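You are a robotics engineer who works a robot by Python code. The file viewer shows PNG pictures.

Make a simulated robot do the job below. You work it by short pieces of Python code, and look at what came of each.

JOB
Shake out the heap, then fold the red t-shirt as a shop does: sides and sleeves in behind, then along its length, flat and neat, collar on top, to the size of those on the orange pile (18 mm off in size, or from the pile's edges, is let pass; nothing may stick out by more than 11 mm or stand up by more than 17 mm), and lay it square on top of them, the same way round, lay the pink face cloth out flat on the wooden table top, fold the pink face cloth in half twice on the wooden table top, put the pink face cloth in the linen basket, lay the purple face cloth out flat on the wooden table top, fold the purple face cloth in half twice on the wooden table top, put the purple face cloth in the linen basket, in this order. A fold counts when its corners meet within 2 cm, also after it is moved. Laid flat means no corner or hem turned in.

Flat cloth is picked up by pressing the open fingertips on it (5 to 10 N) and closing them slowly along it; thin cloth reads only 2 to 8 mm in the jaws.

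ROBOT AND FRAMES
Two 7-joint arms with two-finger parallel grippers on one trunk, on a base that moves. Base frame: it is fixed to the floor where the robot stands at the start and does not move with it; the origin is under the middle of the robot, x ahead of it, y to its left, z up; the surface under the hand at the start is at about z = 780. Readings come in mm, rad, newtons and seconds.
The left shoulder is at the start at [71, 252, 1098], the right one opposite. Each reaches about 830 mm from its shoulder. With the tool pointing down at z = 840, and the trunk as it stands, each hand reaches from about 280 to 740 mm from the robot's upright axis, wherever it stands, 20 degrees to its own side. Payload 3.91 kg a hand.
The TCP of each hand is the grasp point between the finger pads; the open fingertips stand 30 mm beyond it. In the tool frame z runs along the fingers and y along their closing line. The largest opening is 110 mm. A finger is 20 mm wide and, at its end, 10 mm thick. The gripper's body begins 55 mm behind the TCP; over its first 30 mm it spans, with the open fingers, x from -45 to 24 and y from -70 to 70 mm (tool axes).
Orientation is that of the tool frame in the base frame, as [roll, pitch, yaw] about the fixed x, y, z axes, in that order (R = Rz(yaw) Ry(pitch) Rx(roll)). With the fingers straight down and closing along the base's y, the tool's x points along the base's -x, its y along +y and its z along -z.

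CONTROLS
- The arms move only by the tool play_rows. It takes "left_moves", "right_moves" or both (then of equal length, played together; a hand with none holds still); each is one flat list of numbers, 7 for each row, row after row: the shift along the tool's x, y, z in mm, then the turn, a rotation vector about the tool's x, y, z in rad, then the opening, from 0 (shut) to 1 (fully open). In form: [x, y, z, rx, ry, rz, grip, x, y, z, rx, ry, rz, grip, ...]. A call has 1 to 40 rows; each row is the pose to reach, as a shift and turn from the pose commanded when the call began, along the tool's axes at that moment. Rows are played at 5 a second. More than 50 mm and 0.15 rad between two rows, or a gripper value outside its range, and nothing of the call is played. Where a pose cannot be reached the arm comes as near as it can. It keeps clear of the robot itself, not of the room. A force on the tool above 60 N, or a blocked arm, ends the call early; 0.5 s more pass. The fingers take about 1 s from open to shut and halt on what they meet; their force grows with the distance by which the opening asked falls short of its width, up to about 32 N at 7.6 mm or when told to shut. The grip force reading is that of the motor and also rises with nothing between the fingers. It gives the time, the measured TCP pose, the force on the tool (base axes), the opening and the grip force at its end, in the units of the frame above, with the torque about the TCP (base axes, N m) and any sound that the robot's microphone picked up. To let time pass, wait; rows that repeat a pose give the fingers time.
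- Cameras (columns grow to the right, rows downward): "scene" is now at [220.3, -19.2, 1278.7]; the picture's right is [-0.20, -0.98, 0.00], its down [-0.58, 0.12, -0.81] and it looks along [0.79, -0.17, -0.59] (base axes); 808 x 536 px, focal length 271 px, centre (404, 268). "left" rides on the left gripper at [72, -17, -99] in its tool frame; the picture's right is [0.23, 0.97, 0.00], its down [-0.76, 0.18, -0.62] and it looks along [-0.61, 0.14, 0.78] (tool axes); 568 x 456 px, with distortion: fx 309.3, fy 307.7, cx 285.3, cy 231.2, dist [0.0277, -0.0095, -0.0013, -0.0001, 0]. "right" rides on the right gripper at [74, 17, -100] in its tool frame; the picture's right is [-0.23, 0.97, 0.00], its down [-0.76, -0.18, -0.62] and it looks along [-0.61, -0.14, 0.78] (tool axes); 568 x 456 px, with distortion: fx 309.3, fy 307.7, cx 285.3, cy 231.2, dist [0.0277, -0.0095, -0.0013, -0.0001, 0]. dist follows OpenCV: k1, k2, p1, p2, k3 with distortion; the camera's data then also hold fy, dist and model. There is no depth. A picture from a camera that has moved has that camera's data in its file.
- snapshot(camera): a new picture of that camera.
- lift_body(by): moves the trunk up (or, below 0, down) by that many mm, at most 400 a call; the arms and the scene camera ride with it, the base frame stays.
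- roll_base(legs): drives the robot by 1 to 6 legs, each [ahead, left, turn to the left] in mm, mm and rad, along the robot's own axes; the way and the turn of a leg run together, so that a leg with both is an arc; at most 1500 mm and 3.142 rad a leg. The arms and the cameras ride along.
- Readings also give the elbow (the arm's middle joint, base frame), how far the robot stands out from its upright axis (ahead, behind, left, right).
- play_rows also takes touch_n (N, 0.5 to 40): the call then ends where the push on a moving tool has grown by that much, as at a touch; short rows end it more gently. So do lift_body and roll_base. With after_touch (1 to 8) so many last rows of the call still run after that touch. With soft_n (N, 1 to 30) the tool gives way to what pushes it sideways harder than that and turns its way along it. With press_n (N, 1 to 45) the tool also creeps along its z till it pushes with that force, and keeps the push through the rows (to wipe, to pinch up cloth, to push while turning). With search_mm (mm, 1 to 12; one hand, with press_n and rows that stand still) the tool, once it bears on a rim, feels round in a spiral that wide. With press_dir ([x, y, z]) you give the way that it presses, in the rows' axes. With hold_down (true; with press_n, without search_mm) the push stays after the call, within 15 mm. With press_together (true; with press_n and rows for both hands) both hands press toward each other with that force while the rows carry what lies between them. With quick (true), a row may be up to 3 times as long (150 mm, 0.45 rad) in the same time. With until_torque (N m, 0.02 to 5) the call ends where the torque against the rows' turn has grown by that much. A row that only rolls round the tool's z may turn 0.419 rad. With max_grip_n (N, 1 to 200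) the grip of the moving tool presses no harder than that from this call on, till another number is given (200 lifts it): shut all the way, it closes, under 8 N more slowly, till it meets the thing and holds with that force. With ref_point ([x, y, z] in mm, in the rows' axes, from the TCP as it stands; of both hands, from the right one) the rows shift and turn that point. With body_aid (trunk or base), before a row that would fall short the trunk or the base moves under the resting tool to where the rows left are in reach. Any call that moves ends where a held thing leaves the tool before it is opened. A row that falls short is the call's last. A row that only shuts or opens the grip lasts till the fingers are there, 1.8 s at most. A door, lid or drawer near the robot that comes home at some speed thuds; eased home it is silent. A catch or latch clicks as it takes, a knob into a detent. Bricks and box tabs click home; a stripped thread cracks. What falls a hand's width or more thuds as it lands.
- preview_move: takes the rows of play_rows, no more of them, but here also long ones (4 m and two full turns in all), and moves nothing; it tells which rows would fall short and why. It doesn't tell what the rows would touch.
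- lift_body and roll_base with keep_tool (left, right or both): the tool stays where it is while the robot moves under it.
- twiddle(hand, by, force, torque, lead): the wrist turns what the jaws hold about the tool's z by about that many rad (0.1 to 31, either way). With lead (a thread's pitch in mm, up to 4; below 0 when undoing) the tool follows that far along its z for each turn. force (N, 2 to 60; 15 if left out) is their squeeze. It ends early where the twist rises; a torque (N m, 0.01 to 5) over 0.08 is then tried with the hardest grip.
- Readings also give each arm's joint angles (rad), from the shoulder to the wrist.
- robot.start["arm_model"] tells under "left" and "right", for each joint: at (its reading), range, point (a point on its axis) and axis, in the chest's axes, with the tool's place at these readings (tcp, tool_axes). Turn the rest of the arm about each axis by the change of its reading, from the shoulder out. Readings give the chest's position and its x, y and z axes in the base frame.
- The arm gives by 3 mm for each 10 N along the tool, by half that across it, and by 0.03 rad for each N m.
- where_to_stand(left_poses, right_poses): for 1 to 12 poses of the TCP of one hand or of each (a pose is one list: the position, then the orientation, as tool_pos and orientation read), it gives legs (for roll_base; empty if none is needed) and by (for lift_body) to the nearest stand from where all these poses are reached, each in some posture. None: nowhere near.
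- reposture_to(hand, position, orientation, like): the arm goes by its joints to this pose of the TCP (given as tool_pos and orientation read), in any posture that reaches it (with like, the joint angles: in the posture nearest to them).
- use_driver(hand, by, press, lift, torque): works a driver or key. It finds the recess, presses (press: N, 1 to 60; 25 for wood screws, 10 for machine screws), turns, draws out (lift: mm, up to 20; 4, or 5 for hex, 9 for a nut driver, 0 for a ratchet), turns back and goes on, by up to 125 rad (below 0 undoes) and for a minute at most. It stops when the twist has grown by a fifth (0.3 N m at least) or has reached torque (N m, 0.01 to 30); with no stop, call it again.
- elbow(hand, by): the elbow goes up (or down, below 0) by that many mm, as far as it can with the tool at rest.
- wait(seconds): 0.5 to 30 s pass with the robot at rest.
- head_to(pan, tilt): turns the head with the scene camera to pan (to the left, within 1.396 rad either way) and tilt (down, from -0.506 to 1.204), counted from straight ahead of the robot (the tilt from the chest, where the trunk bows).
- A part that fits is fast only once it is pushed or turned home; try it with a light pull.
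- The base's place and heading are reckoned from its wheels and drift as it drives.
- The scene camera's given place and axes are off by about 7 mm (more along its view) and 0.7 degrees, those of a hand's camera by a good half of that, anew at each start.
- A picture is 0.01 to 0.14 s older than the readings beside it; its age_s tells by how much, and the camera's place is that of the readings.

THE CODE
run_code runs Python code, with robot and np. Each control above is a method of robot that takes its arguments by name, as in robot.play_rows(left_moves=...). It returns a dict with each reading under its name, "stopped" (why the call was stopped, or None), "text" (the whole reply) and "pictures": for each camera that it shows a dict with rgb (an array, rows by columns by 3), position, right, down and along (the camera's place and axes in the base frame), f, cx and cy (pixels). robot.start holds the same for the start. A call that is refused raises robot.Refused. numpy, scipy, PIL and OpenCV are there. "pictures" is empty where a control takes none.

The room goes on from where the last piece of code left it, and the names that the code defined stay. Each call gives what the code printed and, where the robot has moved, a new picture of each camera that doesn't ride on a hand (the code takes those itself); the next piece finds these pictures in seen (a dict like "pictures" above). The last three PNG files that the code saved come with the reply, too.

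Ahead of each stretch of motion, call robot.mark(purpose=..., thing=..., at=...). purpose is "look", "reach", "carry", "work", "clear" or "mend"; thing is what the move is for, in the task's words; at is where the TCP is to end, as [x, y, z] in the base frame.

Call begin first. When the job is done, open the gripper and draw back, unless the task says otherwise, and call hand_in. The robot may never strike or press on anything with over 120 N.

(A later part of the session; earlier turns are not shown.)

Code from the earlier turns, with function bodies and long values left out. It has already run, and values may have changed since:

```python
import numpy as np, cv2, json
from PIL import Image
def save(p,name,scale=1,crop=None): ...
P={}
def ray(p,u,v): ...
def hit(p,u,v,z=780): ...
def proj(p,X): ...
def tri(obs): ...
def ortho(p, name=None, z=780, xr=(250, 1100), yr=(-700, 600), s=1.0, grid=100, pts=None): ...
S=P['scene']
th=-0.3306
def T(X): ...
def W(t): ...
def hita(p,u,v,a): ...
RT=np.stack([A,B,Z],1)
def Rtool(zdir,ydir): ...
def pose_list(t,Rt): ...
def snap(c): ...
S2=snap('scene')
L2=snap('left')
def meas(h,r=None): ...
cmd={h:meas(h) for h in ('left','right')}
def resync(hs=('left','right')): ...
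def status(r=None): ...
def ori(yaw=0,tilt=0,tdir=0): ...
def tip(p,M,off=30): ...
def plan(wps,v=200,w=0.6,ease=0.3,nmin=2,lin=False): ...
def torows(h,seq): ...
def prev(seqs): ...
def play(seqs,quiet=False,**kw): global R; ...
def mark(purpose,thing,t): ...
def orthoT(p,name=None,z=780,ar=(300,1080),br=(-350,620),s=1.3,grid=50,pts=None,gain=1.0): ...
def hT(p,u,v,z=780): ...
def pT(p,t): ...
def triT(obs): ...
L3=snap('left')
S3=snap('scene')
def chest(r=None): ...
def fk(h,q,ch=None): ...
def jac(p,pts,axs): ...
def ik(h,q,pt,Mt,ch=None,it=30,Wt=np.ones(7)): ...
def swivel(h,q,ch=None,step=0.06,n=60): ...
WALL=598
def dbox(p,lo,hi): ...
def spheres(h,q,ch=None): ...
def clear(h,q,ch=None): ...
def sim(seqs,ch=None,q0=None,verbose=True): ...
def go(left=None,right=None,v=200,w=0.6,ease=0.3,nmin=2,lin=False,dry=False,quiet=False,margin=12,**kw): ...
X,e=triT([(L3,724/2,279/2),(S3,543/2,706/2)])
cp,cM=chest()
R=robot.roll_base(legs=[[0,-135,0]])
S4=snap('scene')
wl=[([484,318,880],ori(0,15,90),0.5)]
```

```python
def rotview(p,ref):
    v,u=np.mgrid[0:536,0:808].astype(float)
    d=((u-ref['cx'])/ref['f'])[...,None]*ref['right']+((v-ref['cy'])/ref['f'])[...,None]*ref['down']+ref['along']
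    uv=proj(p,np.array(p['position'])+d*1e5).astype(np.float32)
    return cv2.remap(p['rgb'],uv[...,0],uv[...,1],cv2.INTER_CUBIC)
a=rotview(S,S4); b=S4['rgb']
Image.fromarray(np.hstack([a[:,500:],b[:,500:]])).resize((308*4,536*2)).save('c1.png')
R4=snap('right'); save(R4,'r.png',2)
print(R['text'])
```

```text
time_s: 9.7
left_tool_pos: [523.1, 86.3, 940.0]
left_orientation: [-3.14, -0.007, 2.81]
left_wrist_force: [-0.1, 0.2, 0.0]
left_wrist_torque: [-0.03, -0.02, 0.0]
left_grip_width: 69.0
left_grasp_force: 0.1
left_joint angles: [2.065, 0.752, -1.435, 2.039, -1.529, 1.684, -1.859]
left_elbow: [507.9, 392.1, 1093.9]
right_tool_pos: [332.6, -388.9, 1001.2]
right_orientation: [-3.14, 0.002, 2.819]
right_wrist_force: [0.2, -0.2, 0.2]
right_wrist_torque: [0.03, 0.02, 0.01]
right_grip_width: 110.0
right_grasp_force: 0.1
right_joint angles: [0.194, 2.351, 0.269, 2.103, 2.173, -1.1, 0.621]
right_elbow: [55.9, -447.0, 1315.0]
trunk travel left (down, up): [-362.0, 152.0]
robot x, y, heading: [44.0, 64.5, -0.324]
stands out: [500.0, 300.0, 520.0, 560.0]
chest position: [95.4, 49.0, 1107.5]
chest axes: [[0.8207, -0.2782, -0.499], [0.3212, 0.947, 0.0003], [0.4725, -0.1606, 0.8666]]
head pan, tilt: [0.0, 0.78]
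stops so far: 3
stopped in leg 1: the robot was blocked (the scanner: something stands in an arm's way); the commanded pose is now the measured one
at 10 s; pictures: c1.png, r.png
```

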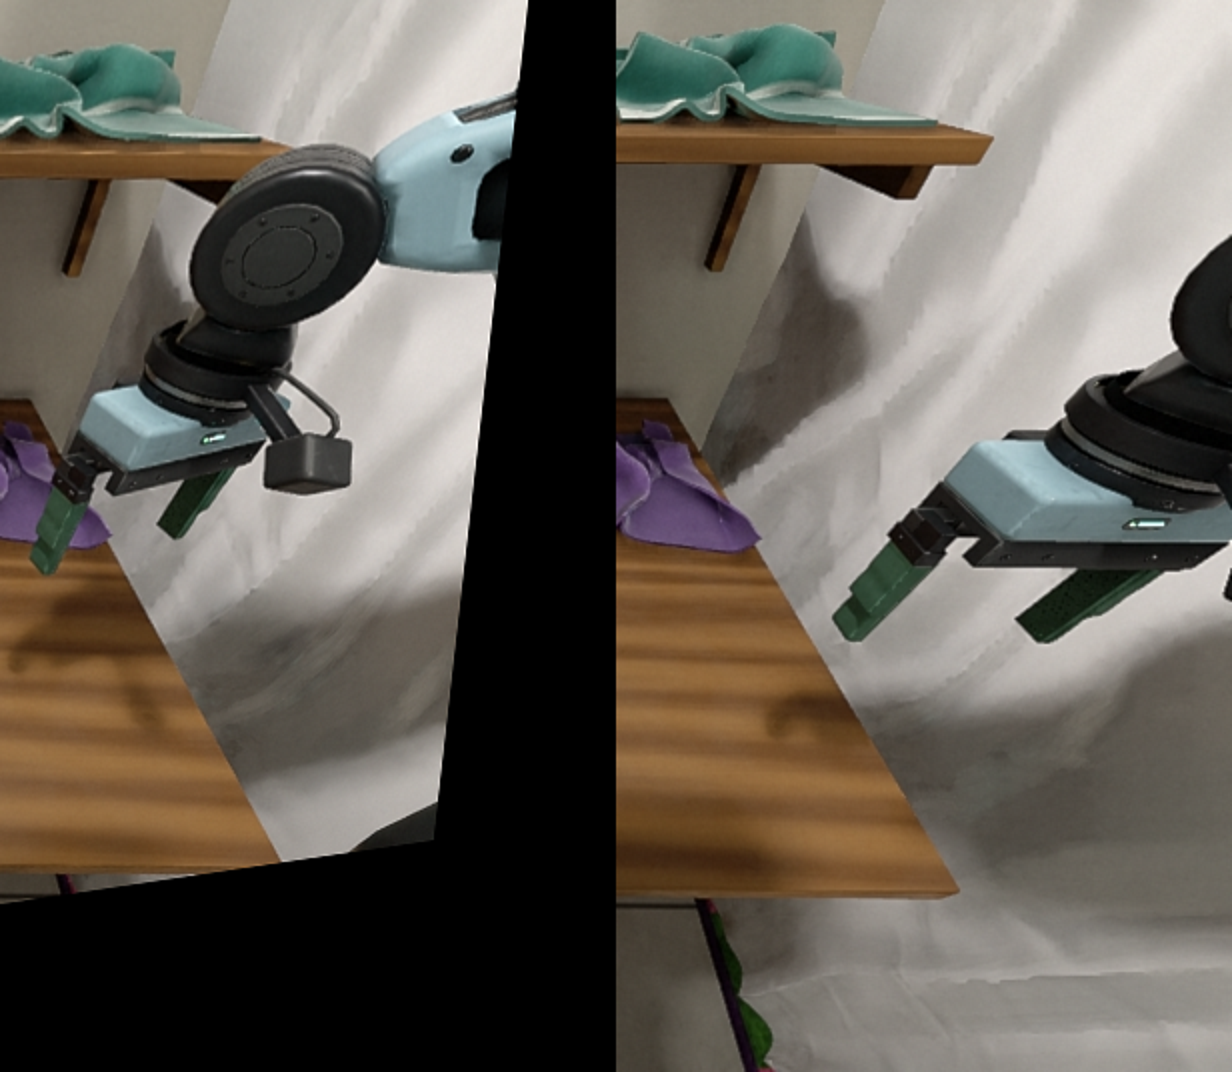

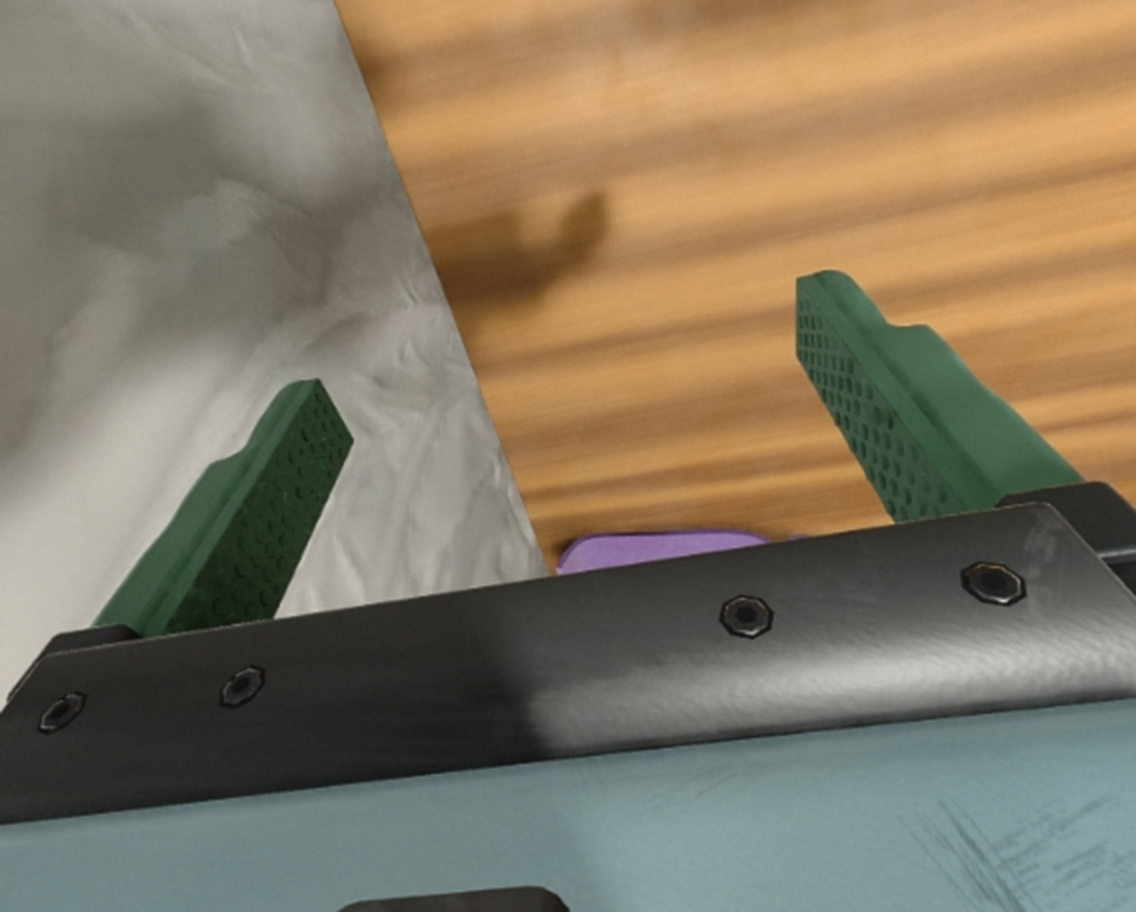

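```python
mark('look','room beside the wooden table top',cmd['left'][0])
robot.head_to(pan=-1.2,tilt=0.45)
S5=snap('scene'); save(S5,'s.png',2)
# feature matches on the drape between earlier views
def match(p1,p2,box=None):
    sift=cv2.SIFT_create(contrastThreshold=0.004)
    cl=cv2.createCLAHE(3.0,(4,4))
    g1=cl.apply(cv2.cvtColor(p1['rgb'],cv2.COLOR_RGB2GRAY)); g2=cl.apply(cv2.cvtColor(p2['rgb'],cv2.COLOR_RGB2GRAY))
    k1,d1=sift.detectAndCompute(g1,None); k2,d2=sift.detectAndCompute(g2,None)
    o=[]
    for m,n in cv2.BFMatcher().knnMatch(d1,d2,k=2):
        if m.distance<0.75*n.distance:
            a=k1[m.queryIdx].pt; b=k2[m.trainIdx].pt
            X,e=triT([(p1,*a),(p2,*b)])
            if max(e)<8: o.append((X,e[0],a,b))
    return o
for nm,(p1,p2) in dict(a=(S,S4),b=(P['right'],R4),c=(S4,R4),d=(S,S5),e=(S4,S5)).items():
    print(nm,[tuple(X.round().astype(int).tolist()) for X,e,a,b in match(p1,p2) if X[1]<-335 and X[0]>-500][:25])
```

```text
a [(883, -397, 1225)]
b []
c [(471, -342, 980), (468, -338, 987), (454, -500, 810)]
d [(652, -364, 1112)]
e [(1049, -382, 771)]
at 12 s; pictures: scene, s.png
```

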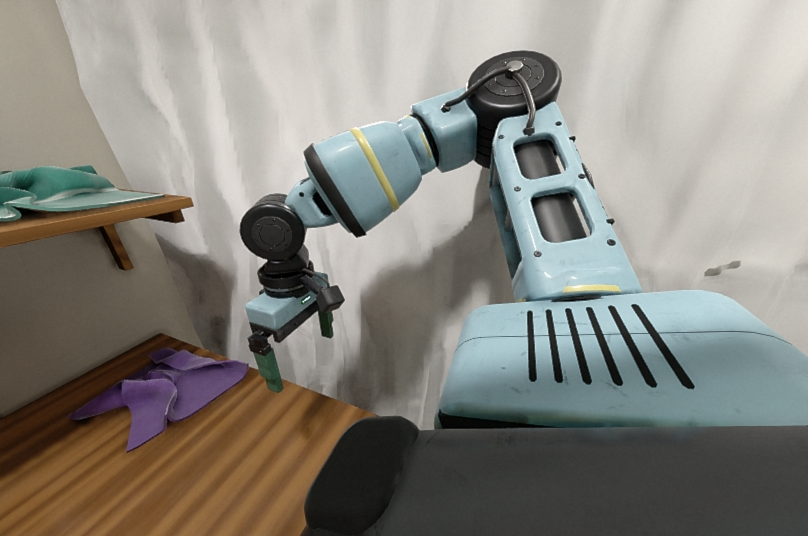

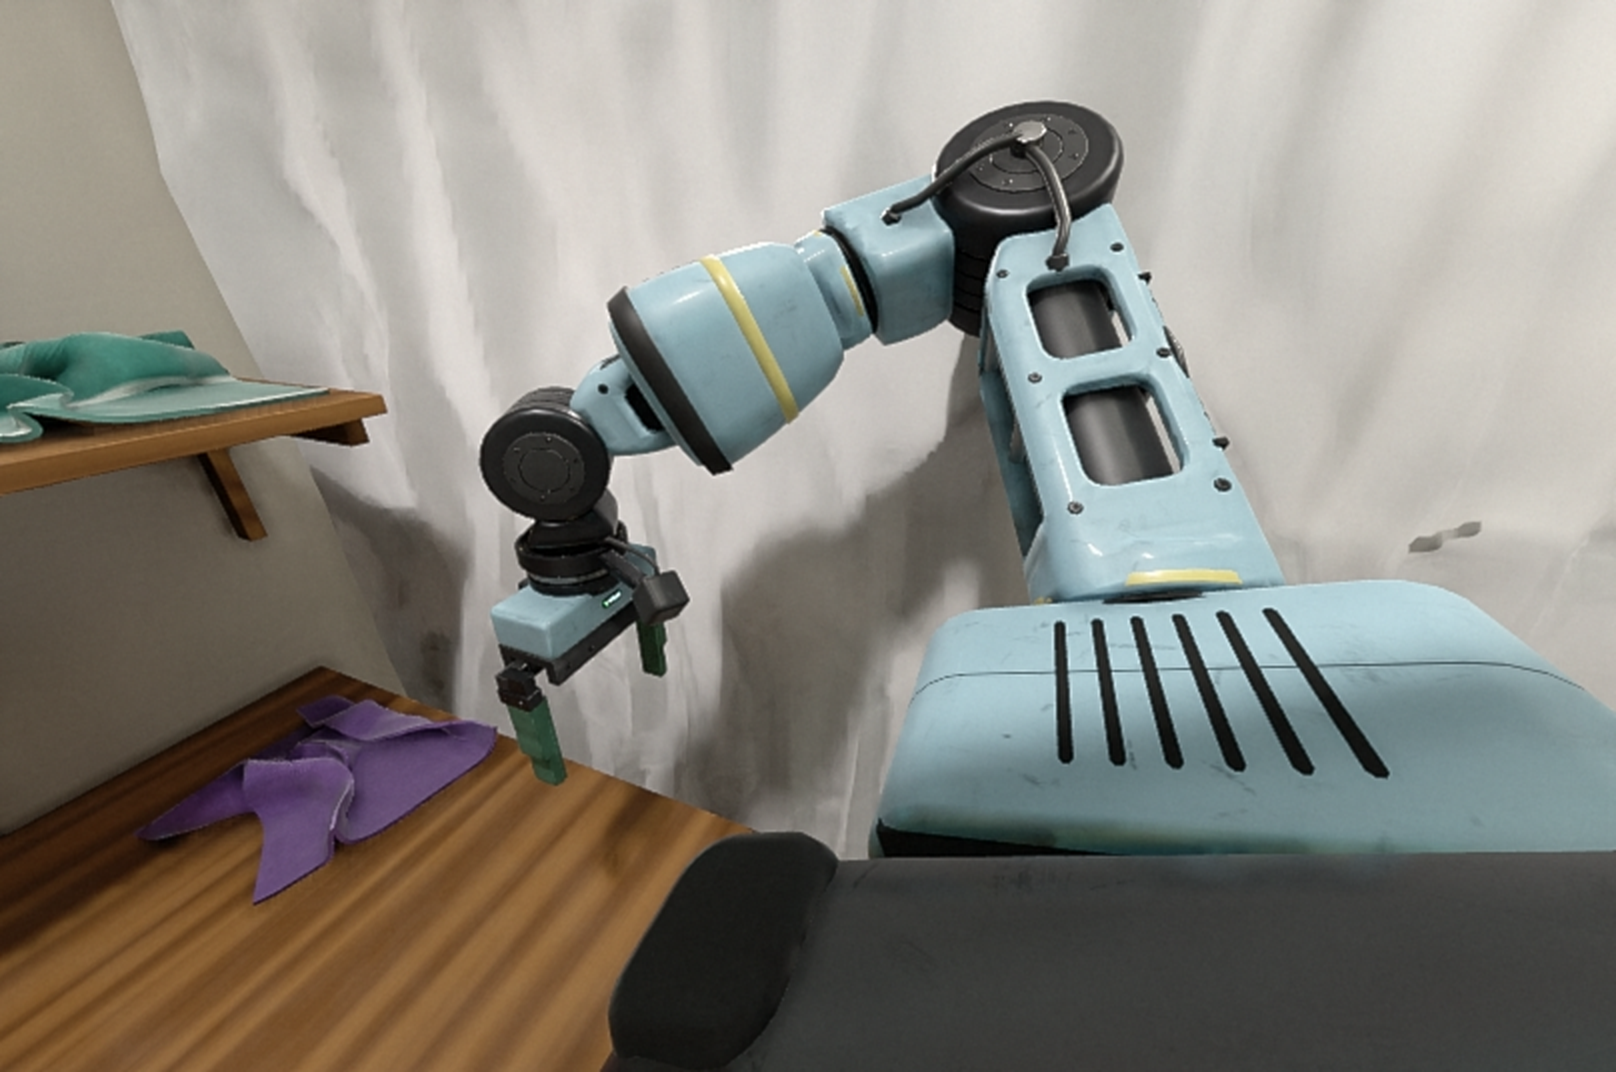

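```python
def curtain(a): return np.interp(a,[0,450,900,1060],[-478,-470,-390,-375])
def clear(h,q,ch=None):
    best={}
    for n,c,r in spheres(h,q,ch):
        for on,d in (('wall',WALL-c[1]),('curtain',c[1]-curtain(c[0])),('back',1062-c[0]),('shelf',dbox(c,[712,-330,1165],[1062,600,1200])),('basket',dbox(c,[730,180,1197],[1062,600,1285])),('table',dbox(c,[343,-331,750],[1062,600,780]))):
            if on not in best or d-r<best[on][0]: best[on]=(d-r,n)
    return best
def family(h,p,M,ch=None):
    sg=1 if h=='left' else -1
    seeds=[np.array([1.0,0.3,-0.3,1.5,-1.5,1.0,-1.0]),np.array([1.0,0.3,-0.3,1.5,1.5,1.0,1.0]),np.array([1.0,0.3,0.3,1.5,-1.5,-1.0,1.0]),np.array([1.0,0.3,0.3,1.5,1.5,-1.0,-1.0]),np.array([2.0,0.5,-1.3*sg,1.5,-1.5*sg,1.0,-1.0*sg]),np.array([2.0,0.5,-1.3*sg,1.5,1.5*sg,-1.0,1.0*sg])]
    fams=[]
    for s in seeds:
        q,e=ik(h,s,p,M,ch,it=80)
        if e<1 and not any(min(np.abs(q-x[0]).max() for x in f)<0.15 for f in fams):
            f=swivel(h,q,ch,step=0.1,n=45)
            if f: fams.append(f)
    return fams
def showfam(h,p,M,ch=None,k=3):
    for f in family(h,np.array(p,float),M,ch):
        print(h,'family')
        for q,e in f[::k]: print('   ',q,e.round(),{k_:int(v[0]) for k_,v in clear(h,q,ch).items() if v[0]<60})
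cp,cM=chest()
ch=(cp+np.array([0,40,150]),cM)
showfam('left',[480,320,820],ori(0,20,0),ch)
showfam('right',[480,-80,820],ori(0,20,0),ch)
for h in ('left','right'): print(h,clear(h,R[h+'_joint angles']))
```

```text
left family
    [ 0.71  0.46 -0.59  1.94 -2.86  1.53 -2.47] [171. 503. 952.] {'wall': 28}
    [ 0.82  0.58 -0.75  1.94 -2.77  1.48 -2.32] [195. 535. 977.] {'wall': -2}
    [ 0.95  0.67 -0.94  1.94 -2.69  1.42 -2.18] [ 219.  559. 1004.] {'wall': -26}
    [ 1.09  0.74 -1.14  1.94 -2.63  1.36 -2.05] [ 244.  574. 1033.] {'wall': -42}
    [ 1.31  0.79 -1.41  1.94 -2.56  1.27 -1.9 ] [ 275.  585. 1071.] {'wall': -53}
    [ 1.48  0.79 -1.62  1.94 -2.52  1.2  -1.79] [ 297.  587. 1099.] {'wall': -54}
    [ 1.64  0.78 -1.83  1.94 -2.49  1.12 -1.68] [ 319.  583. 1128.] {'wall': -50}
    [ 1.8   0.73 -2.03  1.94 -2.46  1.04 -1.56] [ 340.  573. 1158.] {'wall': -41}
    [ 1.95  0.66 -2.22  1.94 -2.45  0.95 -1.43] [ 361.  557. 1189.] {'wall': -24}
    [ 2.07  0.57 -2.41  1.94 -2.45  0.85 -1.28] [ 381.  532. 1220.] {'wall': 0}
left family
    [ 0.52 -0.38  0.14  1.94 -0.3  -1.53 -0.26] [121. 251. 937.] {}
    [ 0.51 -0.21  0.01  1.94 -0.19 -1.57 -0.08] [117. 300. 922.] {}
    [ 0.52 -0.04 -0.12  1.94 -0.08 -1.59  0.1 ] [120. 352. 915.] {}
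    [ 0.55  0.12 -0.25  1.94  0.03 -1.6   0.27] [129. 403. 917.] {}
    [ 0.6   0.28 -0.39  1.94  0.15 -1.58  0.45] [144. 450. 928.] {}
    [ 0.68  0.42 -0.54  1.94  0.25 -1.55  0.62] [164. 492. 946.] {'wall': 40}
    [ 0.78  0.55 -0.7   1.94  0.35 -1.5   0.78] [188. 526. 969.] {'wall': 5}
    [ 0.95  0.68 -0.95  1.94  0.45 -1.42  0.97] [ 221.  559. 1005.] {'wall': -27}
    [ 1.1   0.74 -1.15  1.94  0.51 -1.36  1.09] [ 245.  575. 1034.] {'wall': -42}
    [ 1.26  0.78 -1.35  1.94  0.57 -1.29  1.21] [ 268.  584. 1062.] {'wall': -51}
    [ 1.43  0.79 -1.56  1.94  0.61 -1.22  1.32] [ 290.  587. 1091.] {'wall': -54}
    [ 1.59  0.78 -1.77  1.94  0.64 -1.14  1.43] [ 312.  584. 1120.] {'wall': -52}
    [ 1.76  0.75 -1.97  1.94  0.67 -1.06  1.55] [ 334.  576. 1150.] {'wall': -44}
    [ 1.91  0.69 -2.17  1.94  0.69 -0.98  1.67] [ 355.  562. 1180.] {'wall': -30}
    [ 2.04  0.6  -2.36  1.94  0.7  -0.88  1.82] [ 376.  540. 1211.] {'wall': -8}
    [ 2.15  0.49 -2.52  1.94  0.68 -0.78  1.98] [ 393.  511. 1240.] {'wall': 21}
right family
    [ 0.74  0.5  -0.65  1.94 -2.84  1.52 -2.41] [ 182. -278.  959.] {}
    [ 0.86  0.61 -0.82  1.94 -2.75  1.47 -2.26] [ 206. -307.  985.] {}
    [ 1.    0.7  -1.01  1.94 -2.68  1.41 -2.12] [ 231. -328. 1013.] {}
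    [ 1.15  0.75 -1.21  1.94 -2.62  1.34 -2.  ] [ 256. -341. 1041.] {}
    [ 1.37  0.79 -1.49  1.94 -2.55  1.25 -1.85] [ 286. -349. 1080.] {'curtain': 58}
    [ 1.54  0.79 -1.69  1.94 -2.51  1.18 -1.74] [ 309. -348. 1108.] {'curtain': 58}
    [ 1.7   0.76 -1.9   1.94 -2.48  1.1  -1.62] [ 330. -342. 1138.] {}
    [ 1.85  0.71 -2.1   1.94 -2.46  1.02 -1.5 ] [ 352. -330. 1169.] {}
    [ 1.99  0.63 -2.29  1.94 -2.45  0.92 -1.36] [ 373. -310. 1200.] {}
    [ 2.11  0.52 -2.47  1.94 -2.45  0.83 -1.21] [ 391. -283. 1230.] {}
right family
    [ 0.51 -0.36  0.11  1.94 -0.29 -1.53 -0.22] [119. -20. 935.] {}
    [ 0.5  -0.19 -0.02  1.94 -0.19 -1.57 -0.05] [117. -71. 920.] {}
    [ 0.52 -0.02 -0.15  1.94 -0.07 -1.6   0.13] [ 121. -122.  915.] {}
    [ 0.55  0.14 -0.28  1.94  0.04 -1.6   0.31] [ 132. -173.  918.] {}
    [ 0.61  0.29 -0.41  1.94  0.15 -1.58  0.49] [ 148. -219.  929.] {}
    [ 0.69  0.44 -0.56  1.94  0.26 -1.55  0.65] [ 170. -260.  948.] {}
    [ 0.84  0.59 -0.79  1.94  0.38 -1.48  0.86] [ 202. -303.  980.] {}
    [ 0.97  0.68 -0.98  1.94  0.45 -1.42  1.  ] [ 227. -325. 1008.] {}
    [ 1.12  0.74 -1.18  1.94  0.51 -1.35  1.12] [ 252. -339. 1036.] {}
    [ 1.28  0.78 -1.38  1.94  0.57 -1.29  1.24] [ 275. -347. 1065.] {}
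    [ 1.45  0.79 -1.59  1.94  0.61 -1.22  1.35] [ 298. -349. 1094.] {'curtain': 57}
    [ 1.62  0.78 -1.8   1.94  0.64 -1.14  1.46] [ 320. -346. 1123.] {}
    [ 1.78  0.74 -2.    1.94  0.67 -1.06  1.58] [ 341. -337. 1153.] {}
    [ 1.93  0.67 -2.2   1.94  0.69 -0.97  1.71] [ 362. -321. 1184.] {}
    [ 2.06  0.58 -2.38  1.94  0.69 -0.88  1.85] [ 382. -298. 1215.] {}
    [ 2.16  0.46 -2.55  1.94  0.68 -0.78  2.02] [ 399. -267. 1244.] {}
left {'wall': (np.float64(-3.9211023101794353), 'elbow'), 'curtain': (np.float64(639.6460730601725), 'body'), 'back': (np.float64(541.5655223804952), 'wrist'), 'shelf': (np.float64(194.08097587806648), 'wrist'), 'basket': (np.float64(218.03390037599576), 'wrist'), 'table': (np.float64(207.7611067882541), 'body')}
right {'wall': (np.float64(704.615798623209), 'upper'), 'curtain': (np.float64(3.169495227077391), 'elbow'), 'back': (np.float64(569.3397823714707), 'wrist'), 'shelf': (np.float64(219.33978237147073), 'wrist'), 'basket': (np.float64(465.0538667226592), 'body'), 'table': (np.float64(269.48188538022305), 'body')}
at 12 s; pictures: none, as the robot has not moved
```

```python
def natural(h,p,M,ch=None,lat=40,seed=None):
    sg=1 if h=='left' else -1
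    q,e=ik(h,np.array([0.6,0.1,0,1.7,0,-1.2,0]) if seed is None else seed,np.array(p,float),M,ch,it=100)
    f=[(q,fk(h,q,ch)[2][3])]+swivel(h,q,ch,step=0.04,n=30)
    cp,cM=ch or chest(); sh=fk(h,q,ch)[2][1]
    return min(f,key=lambda x:abs(sg*(x[1]-sh)@cM[:,1]-lat)+0.3*(x[1][2]-sh[2]))[0],e
def simj(h,q1,ch=None,q0=None,n=12):
    q0=np.array(R[h+'_joint angles']) if q0 is None else q0
    for s in np.linspace(0,1,n):
        q=q0+(q1-q0)*s; p,M,pts,_=fk(h,q,ch)
        print('  ',p.round(),M[:,2].round(2),'elb',pts[3].round(),{k_:int(v[0]) for k_,v in clear(h,q,ch).items() if v[0]<70})
pl,Ml=np.array([500,240,930.]),ori(0,45,0)
ql,e=natural('left',pl,Ml); print(ql,e); simj('left',ql)
ch=(cp+np.array([0,125,150]),cM)
pr,Mr=np.array([470,-60,1060.]),ori(0,45,0)
qr,e=natural('right',pr,Mr,ch); print(qr,e); simj('right',qr,ch)
```

```text
[ 0.95  0.15 -0.44  2.39 -0.02 -2.    0.45] 0.001973619953417664
   [467. 251. 940.] [-0.01 -0.   -1.  ] elb [ 353.  536. 1094.] {'wall': -3}
   [436. 154. 949.] [-0.11 -0.41 -0.9 ] elb [ 363.  522. 1069.] {'wall': 10}
   [403.  75. 993.] [-0.21 -0.74 -0.63] elb [ 368.  507. 1042.] {'wall': 25}
   [ 383.   27. 1061.] [-0.25 -0.94 -0.25] elb [ 370.  492. 1013.] {'wall': 40}
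   [ 387.   12. 1135.] [-0.16 -0.97  0.16] elb [368. 477. 984.] {'wall': 55}
   [ 416.   28. 1194.] [ 0.04 -0.87  0.49] elb [363. 461. 955.] {}
   [ 462.   65. 1223.] [ 0.34 -0.68  0.66] elb [353. 446. 926.] {}
   [ 513.  112. 1212.] [ 0.65 -0.45  0.62] elb [340. 430. 899.] {'table': 52}
   [ 552.  158. 1164.] [ 0.89 -0.24  0.39] elb [322. 414. 872.] {'table': 28}
   [ 566.  195. 1090.] [ 0.99 -0.1   0.03] elb [302. 399. 848.] {'table': 13}
   [ 549.  222. 1006.] [ 0.93 -0.02 -0.36] elb [278. 383. 826.] {'table': 13}
   [500. 240. 930.] [ 0.71 -0.   -0.71] elb [252. 367. 807.] {'table': 29}
[ 0.71 -0.04  0.07  2.51  0.   -1.94 -0.07] 9.298036836554179
   [ 441. -135. 1151.] [ 0.  0. -1.] elb [ 198. -280. 1465.] {}
   [ 434. -168. 1136.] [ 0.06  0.01 -1.  ] elb [ 173. -327. 1416.] {}
   [ 430. -192. 1114.] [ 0.13  0.03 -0.99] elb [ 150. -360. 1356.] {'curtain': 49}
   [ 430. -205. 1091.] [ 0.21  0.04 -0.98] elb [ 132. -379. 1290.] {'curtain': 30}
   [ 435. -207. 1067.] [ 0.3   0.04 -0.95] elb [ 120. -382. 1220.] {'curtain': 28}
   [ 442. -201. 1048.] [ 0.39  0.05 -0.92] elb [ 114. -368. 1150.] {'curtain': 41}
   [ 452. -186. 1033.] [ 0.47  0.05 -0.88] elb [ 116. -340. 1084.] {'curtain': 69}
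   [ 462. -166. 1026.] [ 0.55  0.04 -0.83] elb [ 123. -298. 1026.] {}
   [ 471. -142. 1025.] [ 0.61  0.03 -0.79] elb [ 136. -244.  979.] {}
   [ 477. -116. 1030.] [ 0.66  0.01 -0.75] elb [ 152. -180.  946.] {}
   [ 478.  -88. 1040.] [ 0.69 -0.   -0.73] elb [ 169. -111.  928.] {}
   [ 473.  -60. 1054.] [ 0.69  0.   -0.72] elb [184. -38. 926.] {}
at 12 s; pictures: none, as the robot has not moved
```

```python
pl,Ml=np.array([570,200,1080.]),ori(0,80,0)
ql,e=natural('left',pl,Ml,lat=30); print(ql,e); simj('left',ql,n=9)
def repost(h,p,M,q):
    global R
    pl_=pose_list(p,M)
    R=robot.reposture_to(hand=h,position=pl_[:3],orientation=pl_[3:],like=[float(x) for x in q])
    resync(); status()
    print([l for l in R['text'].split('\n') if not any(l.startswith(k) for k in ('time_s','left_','right_','trunk travel','robot x','chest','head pan'))])
ok=min(min(v[0] for k,v in clear('left',np.array(R['left_joint angles'])*(1-s)+ql*s).items() if k!='wall') for s in np.linspace(0,1,12))
print(ok)
if ok>25:
    mark('mend','red t-shirt',pl)
    robot.head_to(pan=0,tilt=0.8)
    repost('left',pl,Ml,ql)
```

```text
[ 1.21  0.15 -0.58  2.29 -0.26 -1.61  0.53] 0.04918419497328025
   [467. 251. 940.] [-0.01 -0.   -1.  ] elb [ 353.  536. 1094.] {'wall': -3}
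   [433. 132. 961.] [-0.11 -0.49 -0.86] elb [ 366.  516. 1067.] {'wall': 16}
   [ 398.   44. 1030.] [-0.22 -0.85 -0.48] elb [ 375.  495. 1038.] {'wall': 36}
   [ 387.    4. 1123.] [-0.2  -0.98  0.02] elb [ 378.  474. 1007.] {'wall': 58}
   [ 410.   13. 1208.] [-0.01 -0.89  0.46] elb [377. 452. 976.] {}
   [ 463.   57. 1252.] [ 0.33 -0.64  0.69] elb [370. 430. 944.] {}
   [ 524.  114. 1240.] [ 0.69 -0.35  0.63] elb [358. 408. 914.] {'table': 67}
   [ 567.  165. 1175.] [ 0.95 -0.12  0.3 ] elb [342. 385. 885.] {'table': 38}
   [ 570.  200. 1080.] [ 0.98 -0.   -0.17] elb [321. 363. 858.] {'table': 15}
15.083196616568443
at 12 s; pictures: none, as the robot has not moved
```

```python
pl,Ml=np.array([570,200,1170.]),ori(0,85,0)
ql,e=natural('left',pl,Ml,lat=80); print(ql,e); simj('left',ql,n=9)
ok=min(min(v[0] for k,v in clear('left',np.array(R['left_joint angles'])*(1-s)+ql*s).items() if k!='wall') for s in np.linspace(0,1,12))
print(ok)
if ok>35:
    mark('mend','red t-shirt',pl)
    robot.head_to(pan=0,tilt=0.8)
    repost('left',pl,Ml,ql)
```

```text
[ 1.58  0.29 -0.7   2.25 -0.06 -1.74  0.74] 0.10545922029394564
   [467. 251. 940.] [-0.01 -0.   -1.  ] elb [ 353.  536. 1094.] {'wall': -3}
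   [439. 136. 973.] [-0.09 -0.5  -0.86] elb [ 364.  521. 1080.] {'wall': 11}
   [ 411.   52. 1052.] [-0.17 -0.86 -0.48] elb [ 373.  506. 1065.] {'wall': 26}
   [ 402.   15. 1152.] [-0.15 -0.99  0.  ] elb [ 380.  490. 1048.] {'wall': 42}
   [ 424.   24. 1242.] [ 0.03 -0.9   0.44] elb [ 385.  474. 1031.] {'wall': 58}
   [ 470.   64. 1294.] [ 0.34 -0.66  0.67] elb [ 388.  458. 1013.] {}
   [ 525.  116. 1294.] [ 0.68 -0.39  0.63] elb [388. 441. 995.] {}
   [ 564.  164. 1246.] [ 0.93 -0.16  0.34] elb [387. 425. 977.] {}
   [ 570.  200. 1170.] [ 1.    0.   -0.09] elb [384. 408. 959.] {}
112.8582290477741
t 18.8 stopped None
  left [ 569.8  199.4 1170.3] z [ 1.    0.   -0.09] y [-0.  1.  0.] w 69.0 gf 0.1 F [ 0.4 -2.5 -0.8] elb [ 375.  502. 1127.] q [ 2.17  0.62 -1.34  2.25  0.3  -1.67  1.4 ]
  right [ 440.9 -259.7 1001.4] z [ 0. -0. -1.] y [-0.01  1.   -0.  ] w 110.0 gf 0.0 F [-0.   0.1 -0.3] elb [ 198. -405. 1315.] q [ 0.2   2.35  0.27  2.1   2.17 -1.1   0.62]
['stands out: [580.0, 300.0, 490.0, 560.0]', 'stops so far: 3']
at 19 s; pictures: scene
```

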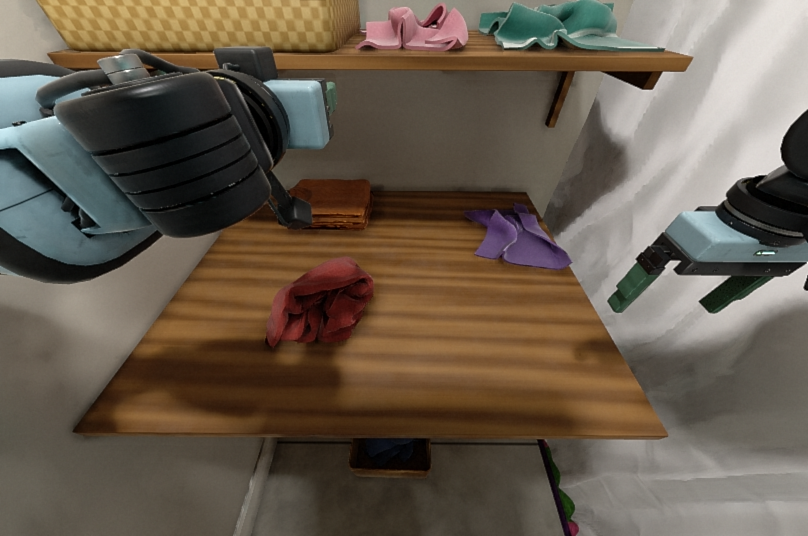

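```python
def after(r):
    global R
    R=r; resync(); status()
    print('base',T(list(R['robot x, y, heading'][:2])+[0])[:2],round(R['robot x, y, heading'][2]-th,3),R['stands out'],'chest',chest()[0],chest()[1][:,0],R['trunk travel left (down, up)'])
for qq,e in swivel('left',R['left_joint angles'],step=0.1,n=25)[::2]: print(qq,e.round(),{k_:int(v[0]) for k_,v in clear('left',qq).items() if v[0]<70})
mark('mend','red t-shirt',cmd['left'][0])
after(robot.elbow(hand='left',by=-190))
```

```text
[ 1.24 -0.4  -0.26  2.25 -0.46 -1.52 -0.06] [313. 195. 886.] {'table': 44}
[ 1.28 -0.28 -0.32  2.25 -0.41 -1.58  0.06] [329. 231. 885.] {'table': 39}
[ 1.32 -0.16 -0.38  2.25 -0.36 -1.63  0.19] [344. 267. 888.] {'table': 42}
[ 1.37 -0.05 -0.44  2.25 -0.29 -1.67  0.31] [357. 302. 897.] {'table': 51}
[ 1.42  0.06 -0.51  2.25 -0.23 -1.71  0.43] [368. 335. 911.] {'table': 64}
[ 1.49  0.16 -0.59  2.25 -0.16 -1.73  0.56] [377. 367. 928.] {}
[ 1.55  0.25 -0.67  2.25 -0.09 -1.75  0.68] [383. 396. 949.] {}
[ 1.63  0.34 -0.75  2.25 -0.02 -1.75  0.8 ] [387. 421. 973.] {}
[ 1.71  0.41 -0.84  2.25  0.04 -1.75  0.92] [389. 444. 999.] {}
[ 1.81  0.48 -0.94  2.25  0.11 -1.74  1.04] [ 389.  463. 1027.] {'wall': 69}
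[ 1.9   0.53 -1.05  2.25  0.17 -1.73  1.15] [ 387.  478. 1055.] {'wall': 54}
[ 2.01  0.58 -1.16  2.25  0.23 -1.71  1.25] [ 384.  490. 1084.] {'wall': 42}
[ 2.12  0.61 -1.28  2.25  0.28 -1.68  1.35] [ 379.  499. 1112.] {'wall': 33}
[ 2.29  0.64 -1.46  2.25  0.35 -1.63  1.5 ] [ 369.  506. 1155.] {'wall': 26}
[ 2.4   0.65 -1.58  2.25  0.39 -1.6   1.59] [ 361.  507. 1183.] {'wall': 24}
[ 2.52  0.64 -1.7   2.25  0.43 -1.56  1.68] [ 351.  505. 1211.] {'wall': 26}
[ 2.63  0.62 -1.82  2.25  0.47 -1.51  1.77] [ 341.  501. 1238.] {'wall': 31}
[ 2.75  0.59 -1.94  2.25  0.5  -1.47  1.86] [ 329.  493. 1266.] {'wall': 38}
[ 2.86  0.55 -2.06  2.25  0.53 -1.41  1.96] [ 315.  482. 1292.] {'wall': 50}
[ 2.96  0.5  -2.17  2.25  0.56 -1.35  2.05] [ 301.  467. 1318.] {'wall': 65}
t 20.5 stopped None
  left [ 570.   199.9 1170.5] z [ 1.   -0.   -0.09] y [0. 1. 0.] w 69.0 gf 0.1 F [ 0.3 -2.3 -0.8] elb [378. 377. 934.] q [ 1.5   0.19 -0.61  2.25 -0.14 -1.73  0.6 ]
  right [ 441.  -259.8 1001.6] z [ 0. -0. -1.] y [-0.01  1.   -0.  ] w 110.0 gf 0.1 F [ 0.   0.  -0.2] elb [ 198. -405. 1316.] q [ 0.19  2.35  0.27  2.1   2.17 -1.1   0.62]
base [20.68 75.29] 0.007 [580.0, 300.0, 370.0, 560.0] chest [  74.3    77.41 1107.8 ] [ 0.87  0.   -0.5 ] [-362.0, 152.0]
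at 20 s; pictures: scene
```

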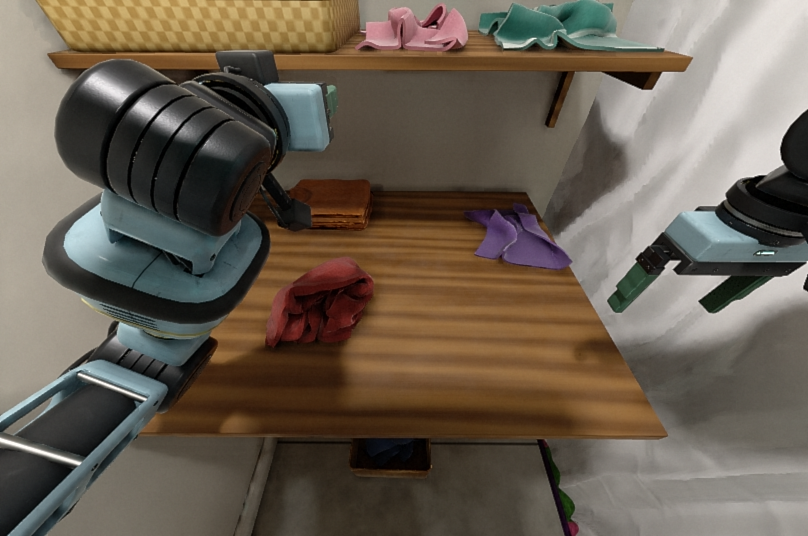

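```python
mark('mend','red t-shirt',cmd['left'][0]+np.array([0,115,140]))
after(robot.roll_base(legs=[[0,115,0]]))
if not R['stopped']:
    after(robot.lift_body(by=140))
    pr,Mr=np.array([520,20,1000.]),ori(0,35,0)
    qr,e=natural('right',pr,Mr,lat=60); print(qr,e); simj('right',qr)
```

```text
t 22.5 stopped None
  left [ 568.9  316.7 1170.3] z [ 1.    0.   -0.09] y [-0.  1.  0.] w 69.0 gf 0.0 F [ 0.5 -2.  -0.8] elb [377. 494. 934.] q [ 1.5   0.19 -0.61  2.25 -0.14 -1.73  0.6 ]
  right [ 440.8 -143.1 1001.6] z [ 0. -0. -1.] y [-0.01  1.   -0.  ] w 110.0 gf 0.0 F [-0.2 -0.2 -0.3] elb [ 199. -289. 1315.] q [ 0.19  2.35  0.27  2.1   2.17 -1.1   0.62]
base [ 20.01 190.62] 0.005 [580.0, 300.0, 370.0, 560.0] chest [  73.58  193.46 1107.7 ] [ 0.87  0.   -0.5 ] [-362.0, 152.0]
t 24.8 stopped None
  left [ 571.1  316.  1307.7] z [ 1.    0.01 -0.09] y [-0.01  1.   -0.  ] w 69.0 gf 0.2 F [-0.1 -2.4 -1.3] elb [ 298.  423. 1048.] q [ 1.02 -0.04 -0.41  2.07 -0.26 -1.48  0.34]
  right [ 441.4 -143.6 1139.2] z [ 0. -0. -1.] y [-0.01  1.   -0.  ] w 110.0 gf 0.1 F [ 0.1 -0.3  0. ] elb [ 190. -288. 1437.] q [-0.4   2.34  0.46  1.9   2.12 -1.16  0.61]
base [ 20.13 190.87] 0.005 [590.0, 280.0, 310.0, 560.0] chest [  14.61  192.78 1252.4 ] [ 0.98  0.01 -0.18] [-502.0, 12.0]
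[ 0.65  0.22 -0.42  2.01  0.14 -1.79  0.49] 0.03761785010554236
   [ 441. -143. 1139.] [ 0. -0. -1.] elb [ 190. -288. 1436.] {}
   [ 434. -214. 1134.] [ 0.07 -0.04 -1.  ] elb [ 150. -332. 1405.] {}
   [ 420. -270. 1115.] [ 0.12 -0.06 -0.99] elb [ 114. -364. 1361.] {'curtain': 45}
   [ 406. -307. 1083.] [ 0.15 -0.08 -0.99] elb [  85. -384. 1307.] {'curtain': 26}
   [ 397. -324. 1044.] [ 0.17 -0.09 -0.98] elb [  67. -392. 1247.] {'curtain': 19}
   [ 397. -320. 1003.] [ 0.2  -0.09 -0.98] elb [  61. -386. 1184.] {'curtain': 25}
   [ 406. -296.  965.] [ 0.23 -0.08 -0.97] elb [  67. -367. 1123.] {'curtain': 43}
   [ 425. -255.  937.] [ 0.27 -0.07 -0.96] elb [  83. -336. 1068.] {}
   [ 450. -198.  924.] [ 0.33 -0.06 -0.94] elb [ 109. -294. 1023.] {}
   [ 478. -131.  929.] [ 0.4  -0.04 -0.92] elb [ 141. -242.  990.] {}
   [503. -57. 955.] [ 0.48 -0.02 -0.88] elb [ 176. -184.  972.] {}
   [ 520.   20. 1000.] [ 0.57 -0.   -0.82] elb [ 209. -120.  969.] {}
at 25 s; pictures: scene
```

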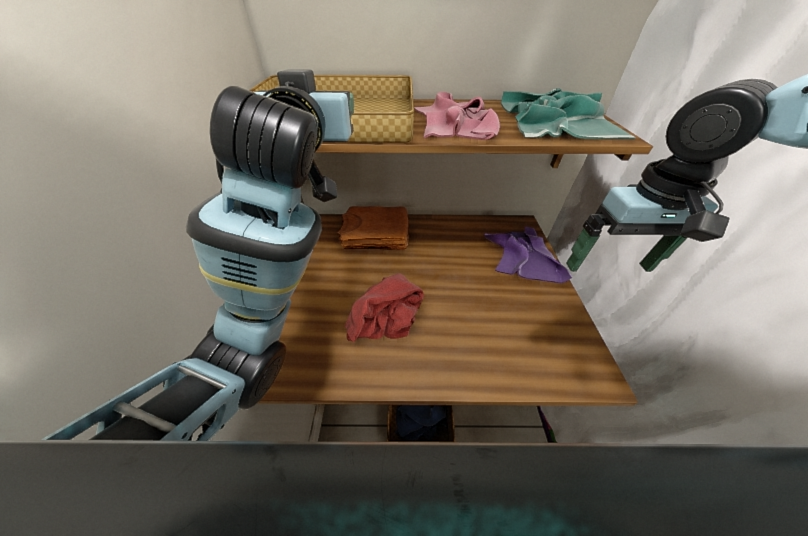

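```python
mark('mend','red t-shirt',pr)
repost('right',pr,Mr,qr)
S6=snap('scene'); save(S6,'s.png',2); print(T(S6['position']),RT.T@S6['along'])
```

```text
t 29.5 stopped None
  left [ 569.   315.8 1310.3] z [ 1.    0.   -0.09] y [-0.  1. -0.] w 69.0 gf 0.1 F [ 0.2 -2.4 -1. ] elb [ 299.  423. 1049.] q [ 1.02 -0.04 -0.41  2.07 -0.26 -1.48  0.34]
  right [519.8  20.  999.8] z [ 0.58 -0.   -0.82] y [0. 1. 0.] w 110.0 gf 0.1 F [-0.3 -0.4 -0.8] elb [ 239. -201. 1026.] q [ 0.84  0.5  -0.74  2.01  0.4  -1.69  0.84]
['stands out: [580.0, 280.0, 310.0, 470.0]', 'stops so far: 3']
[ 133.7   193.27 1427.  ] [ 0.7   0.   -0.72]
at 29 s; pictures: scene, s.png
```

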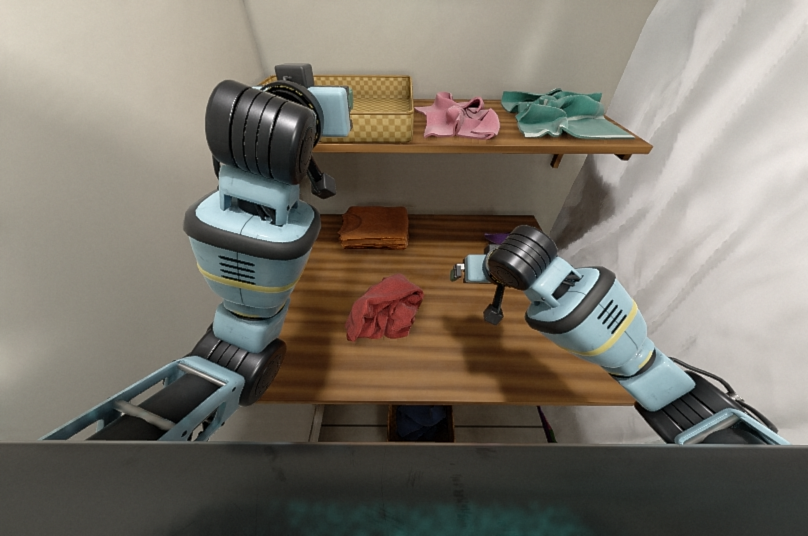

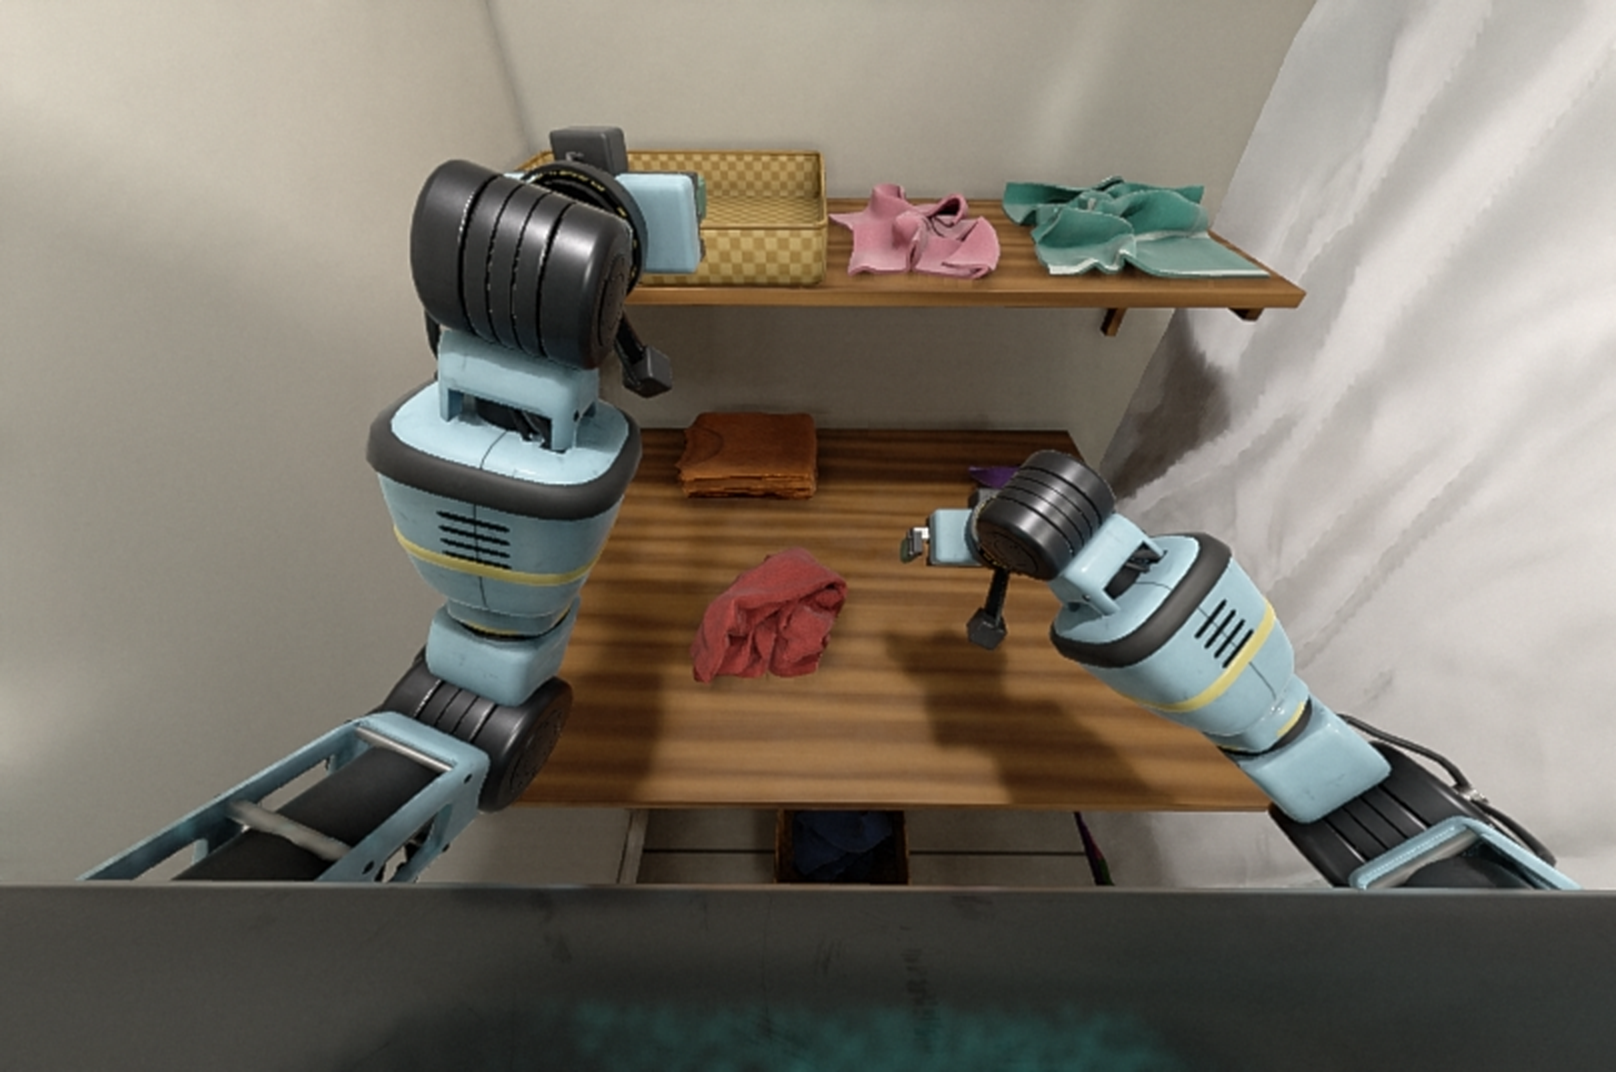

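```python
print(triT([(S6,705/2,683/2),(S3,543/2,706/2)]),triT([(S6,705/2,683/2),(L3,724/2,279/2)]),hT(S6,705/2,683/2,790))
print('shelf',triT([(S6,1305/2,291/2),(S2,1384/2,136/2)]), 'pile NR top',triT([(S6,815/2,466/2),(S4,735/2,434/2)]))
M=ori(0,10,0)
wl=[([540,320,1100],ori(0,50,0),0.6),([478,322,880],M,0.5)]
go(left=wl,dry=True)
mark('reach','red t-shirt',wl[-1][0])
go(left=wl)
L5=snap('left'); save(L5,'l.png',2)
```

```text
(array([477. , 325. , 806.2]), [0.8, 0.8]) (array([476.8, 321.5, 798. ]), [5.7, 5.7]) [485.12 328.26 790.  ]
shelf (array([ 722.8, -333.3, 1194.9]), [0.9, 0.9]) pile NR top (array([885.4, 184.3, 827.5]), [0.8, 0.8])
  sim left ikerr 0.2 {} q [ 0.54 -0.06 -0.32  1.7   0.   -1.9   0.32] elb [176. 416. 949.]
13 rows: every row is in reach
  sim left ikerr 0.2 {} q [ 0.54 -0.06 -0.32  1.7   0.   -1.9   0.32] elb [176. 416. 949.]
left joints allow a turn about the tool's z of: [4.189, -0.349]|stops so far: 3
t 32.6 stopped None
  left [477.4 323.6 879.3] z [ 0.18 -0.   -0.98] y [ 0.  1. -0.] w 56.0 gf 0.1 F [ 0.4 -0.3  0.1] elb [173. 416. 949.] q [ 0.53 -0.06 -0.31  1.7  -0.   -1.89  0.31]
  right [ 520.    20.5 1000. ] z [ 0.58 -0.   -0.82] y [0. 1. 0.] w 110.0 gf 0.0 F [ 0.  -0.4 -0.4] elb [ 238. -201. 1027.] q [ 0.84  0.5  -0.74  2.    0.4  -1.68  0.84]
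at 33 s; pictures: scene, l.png
```

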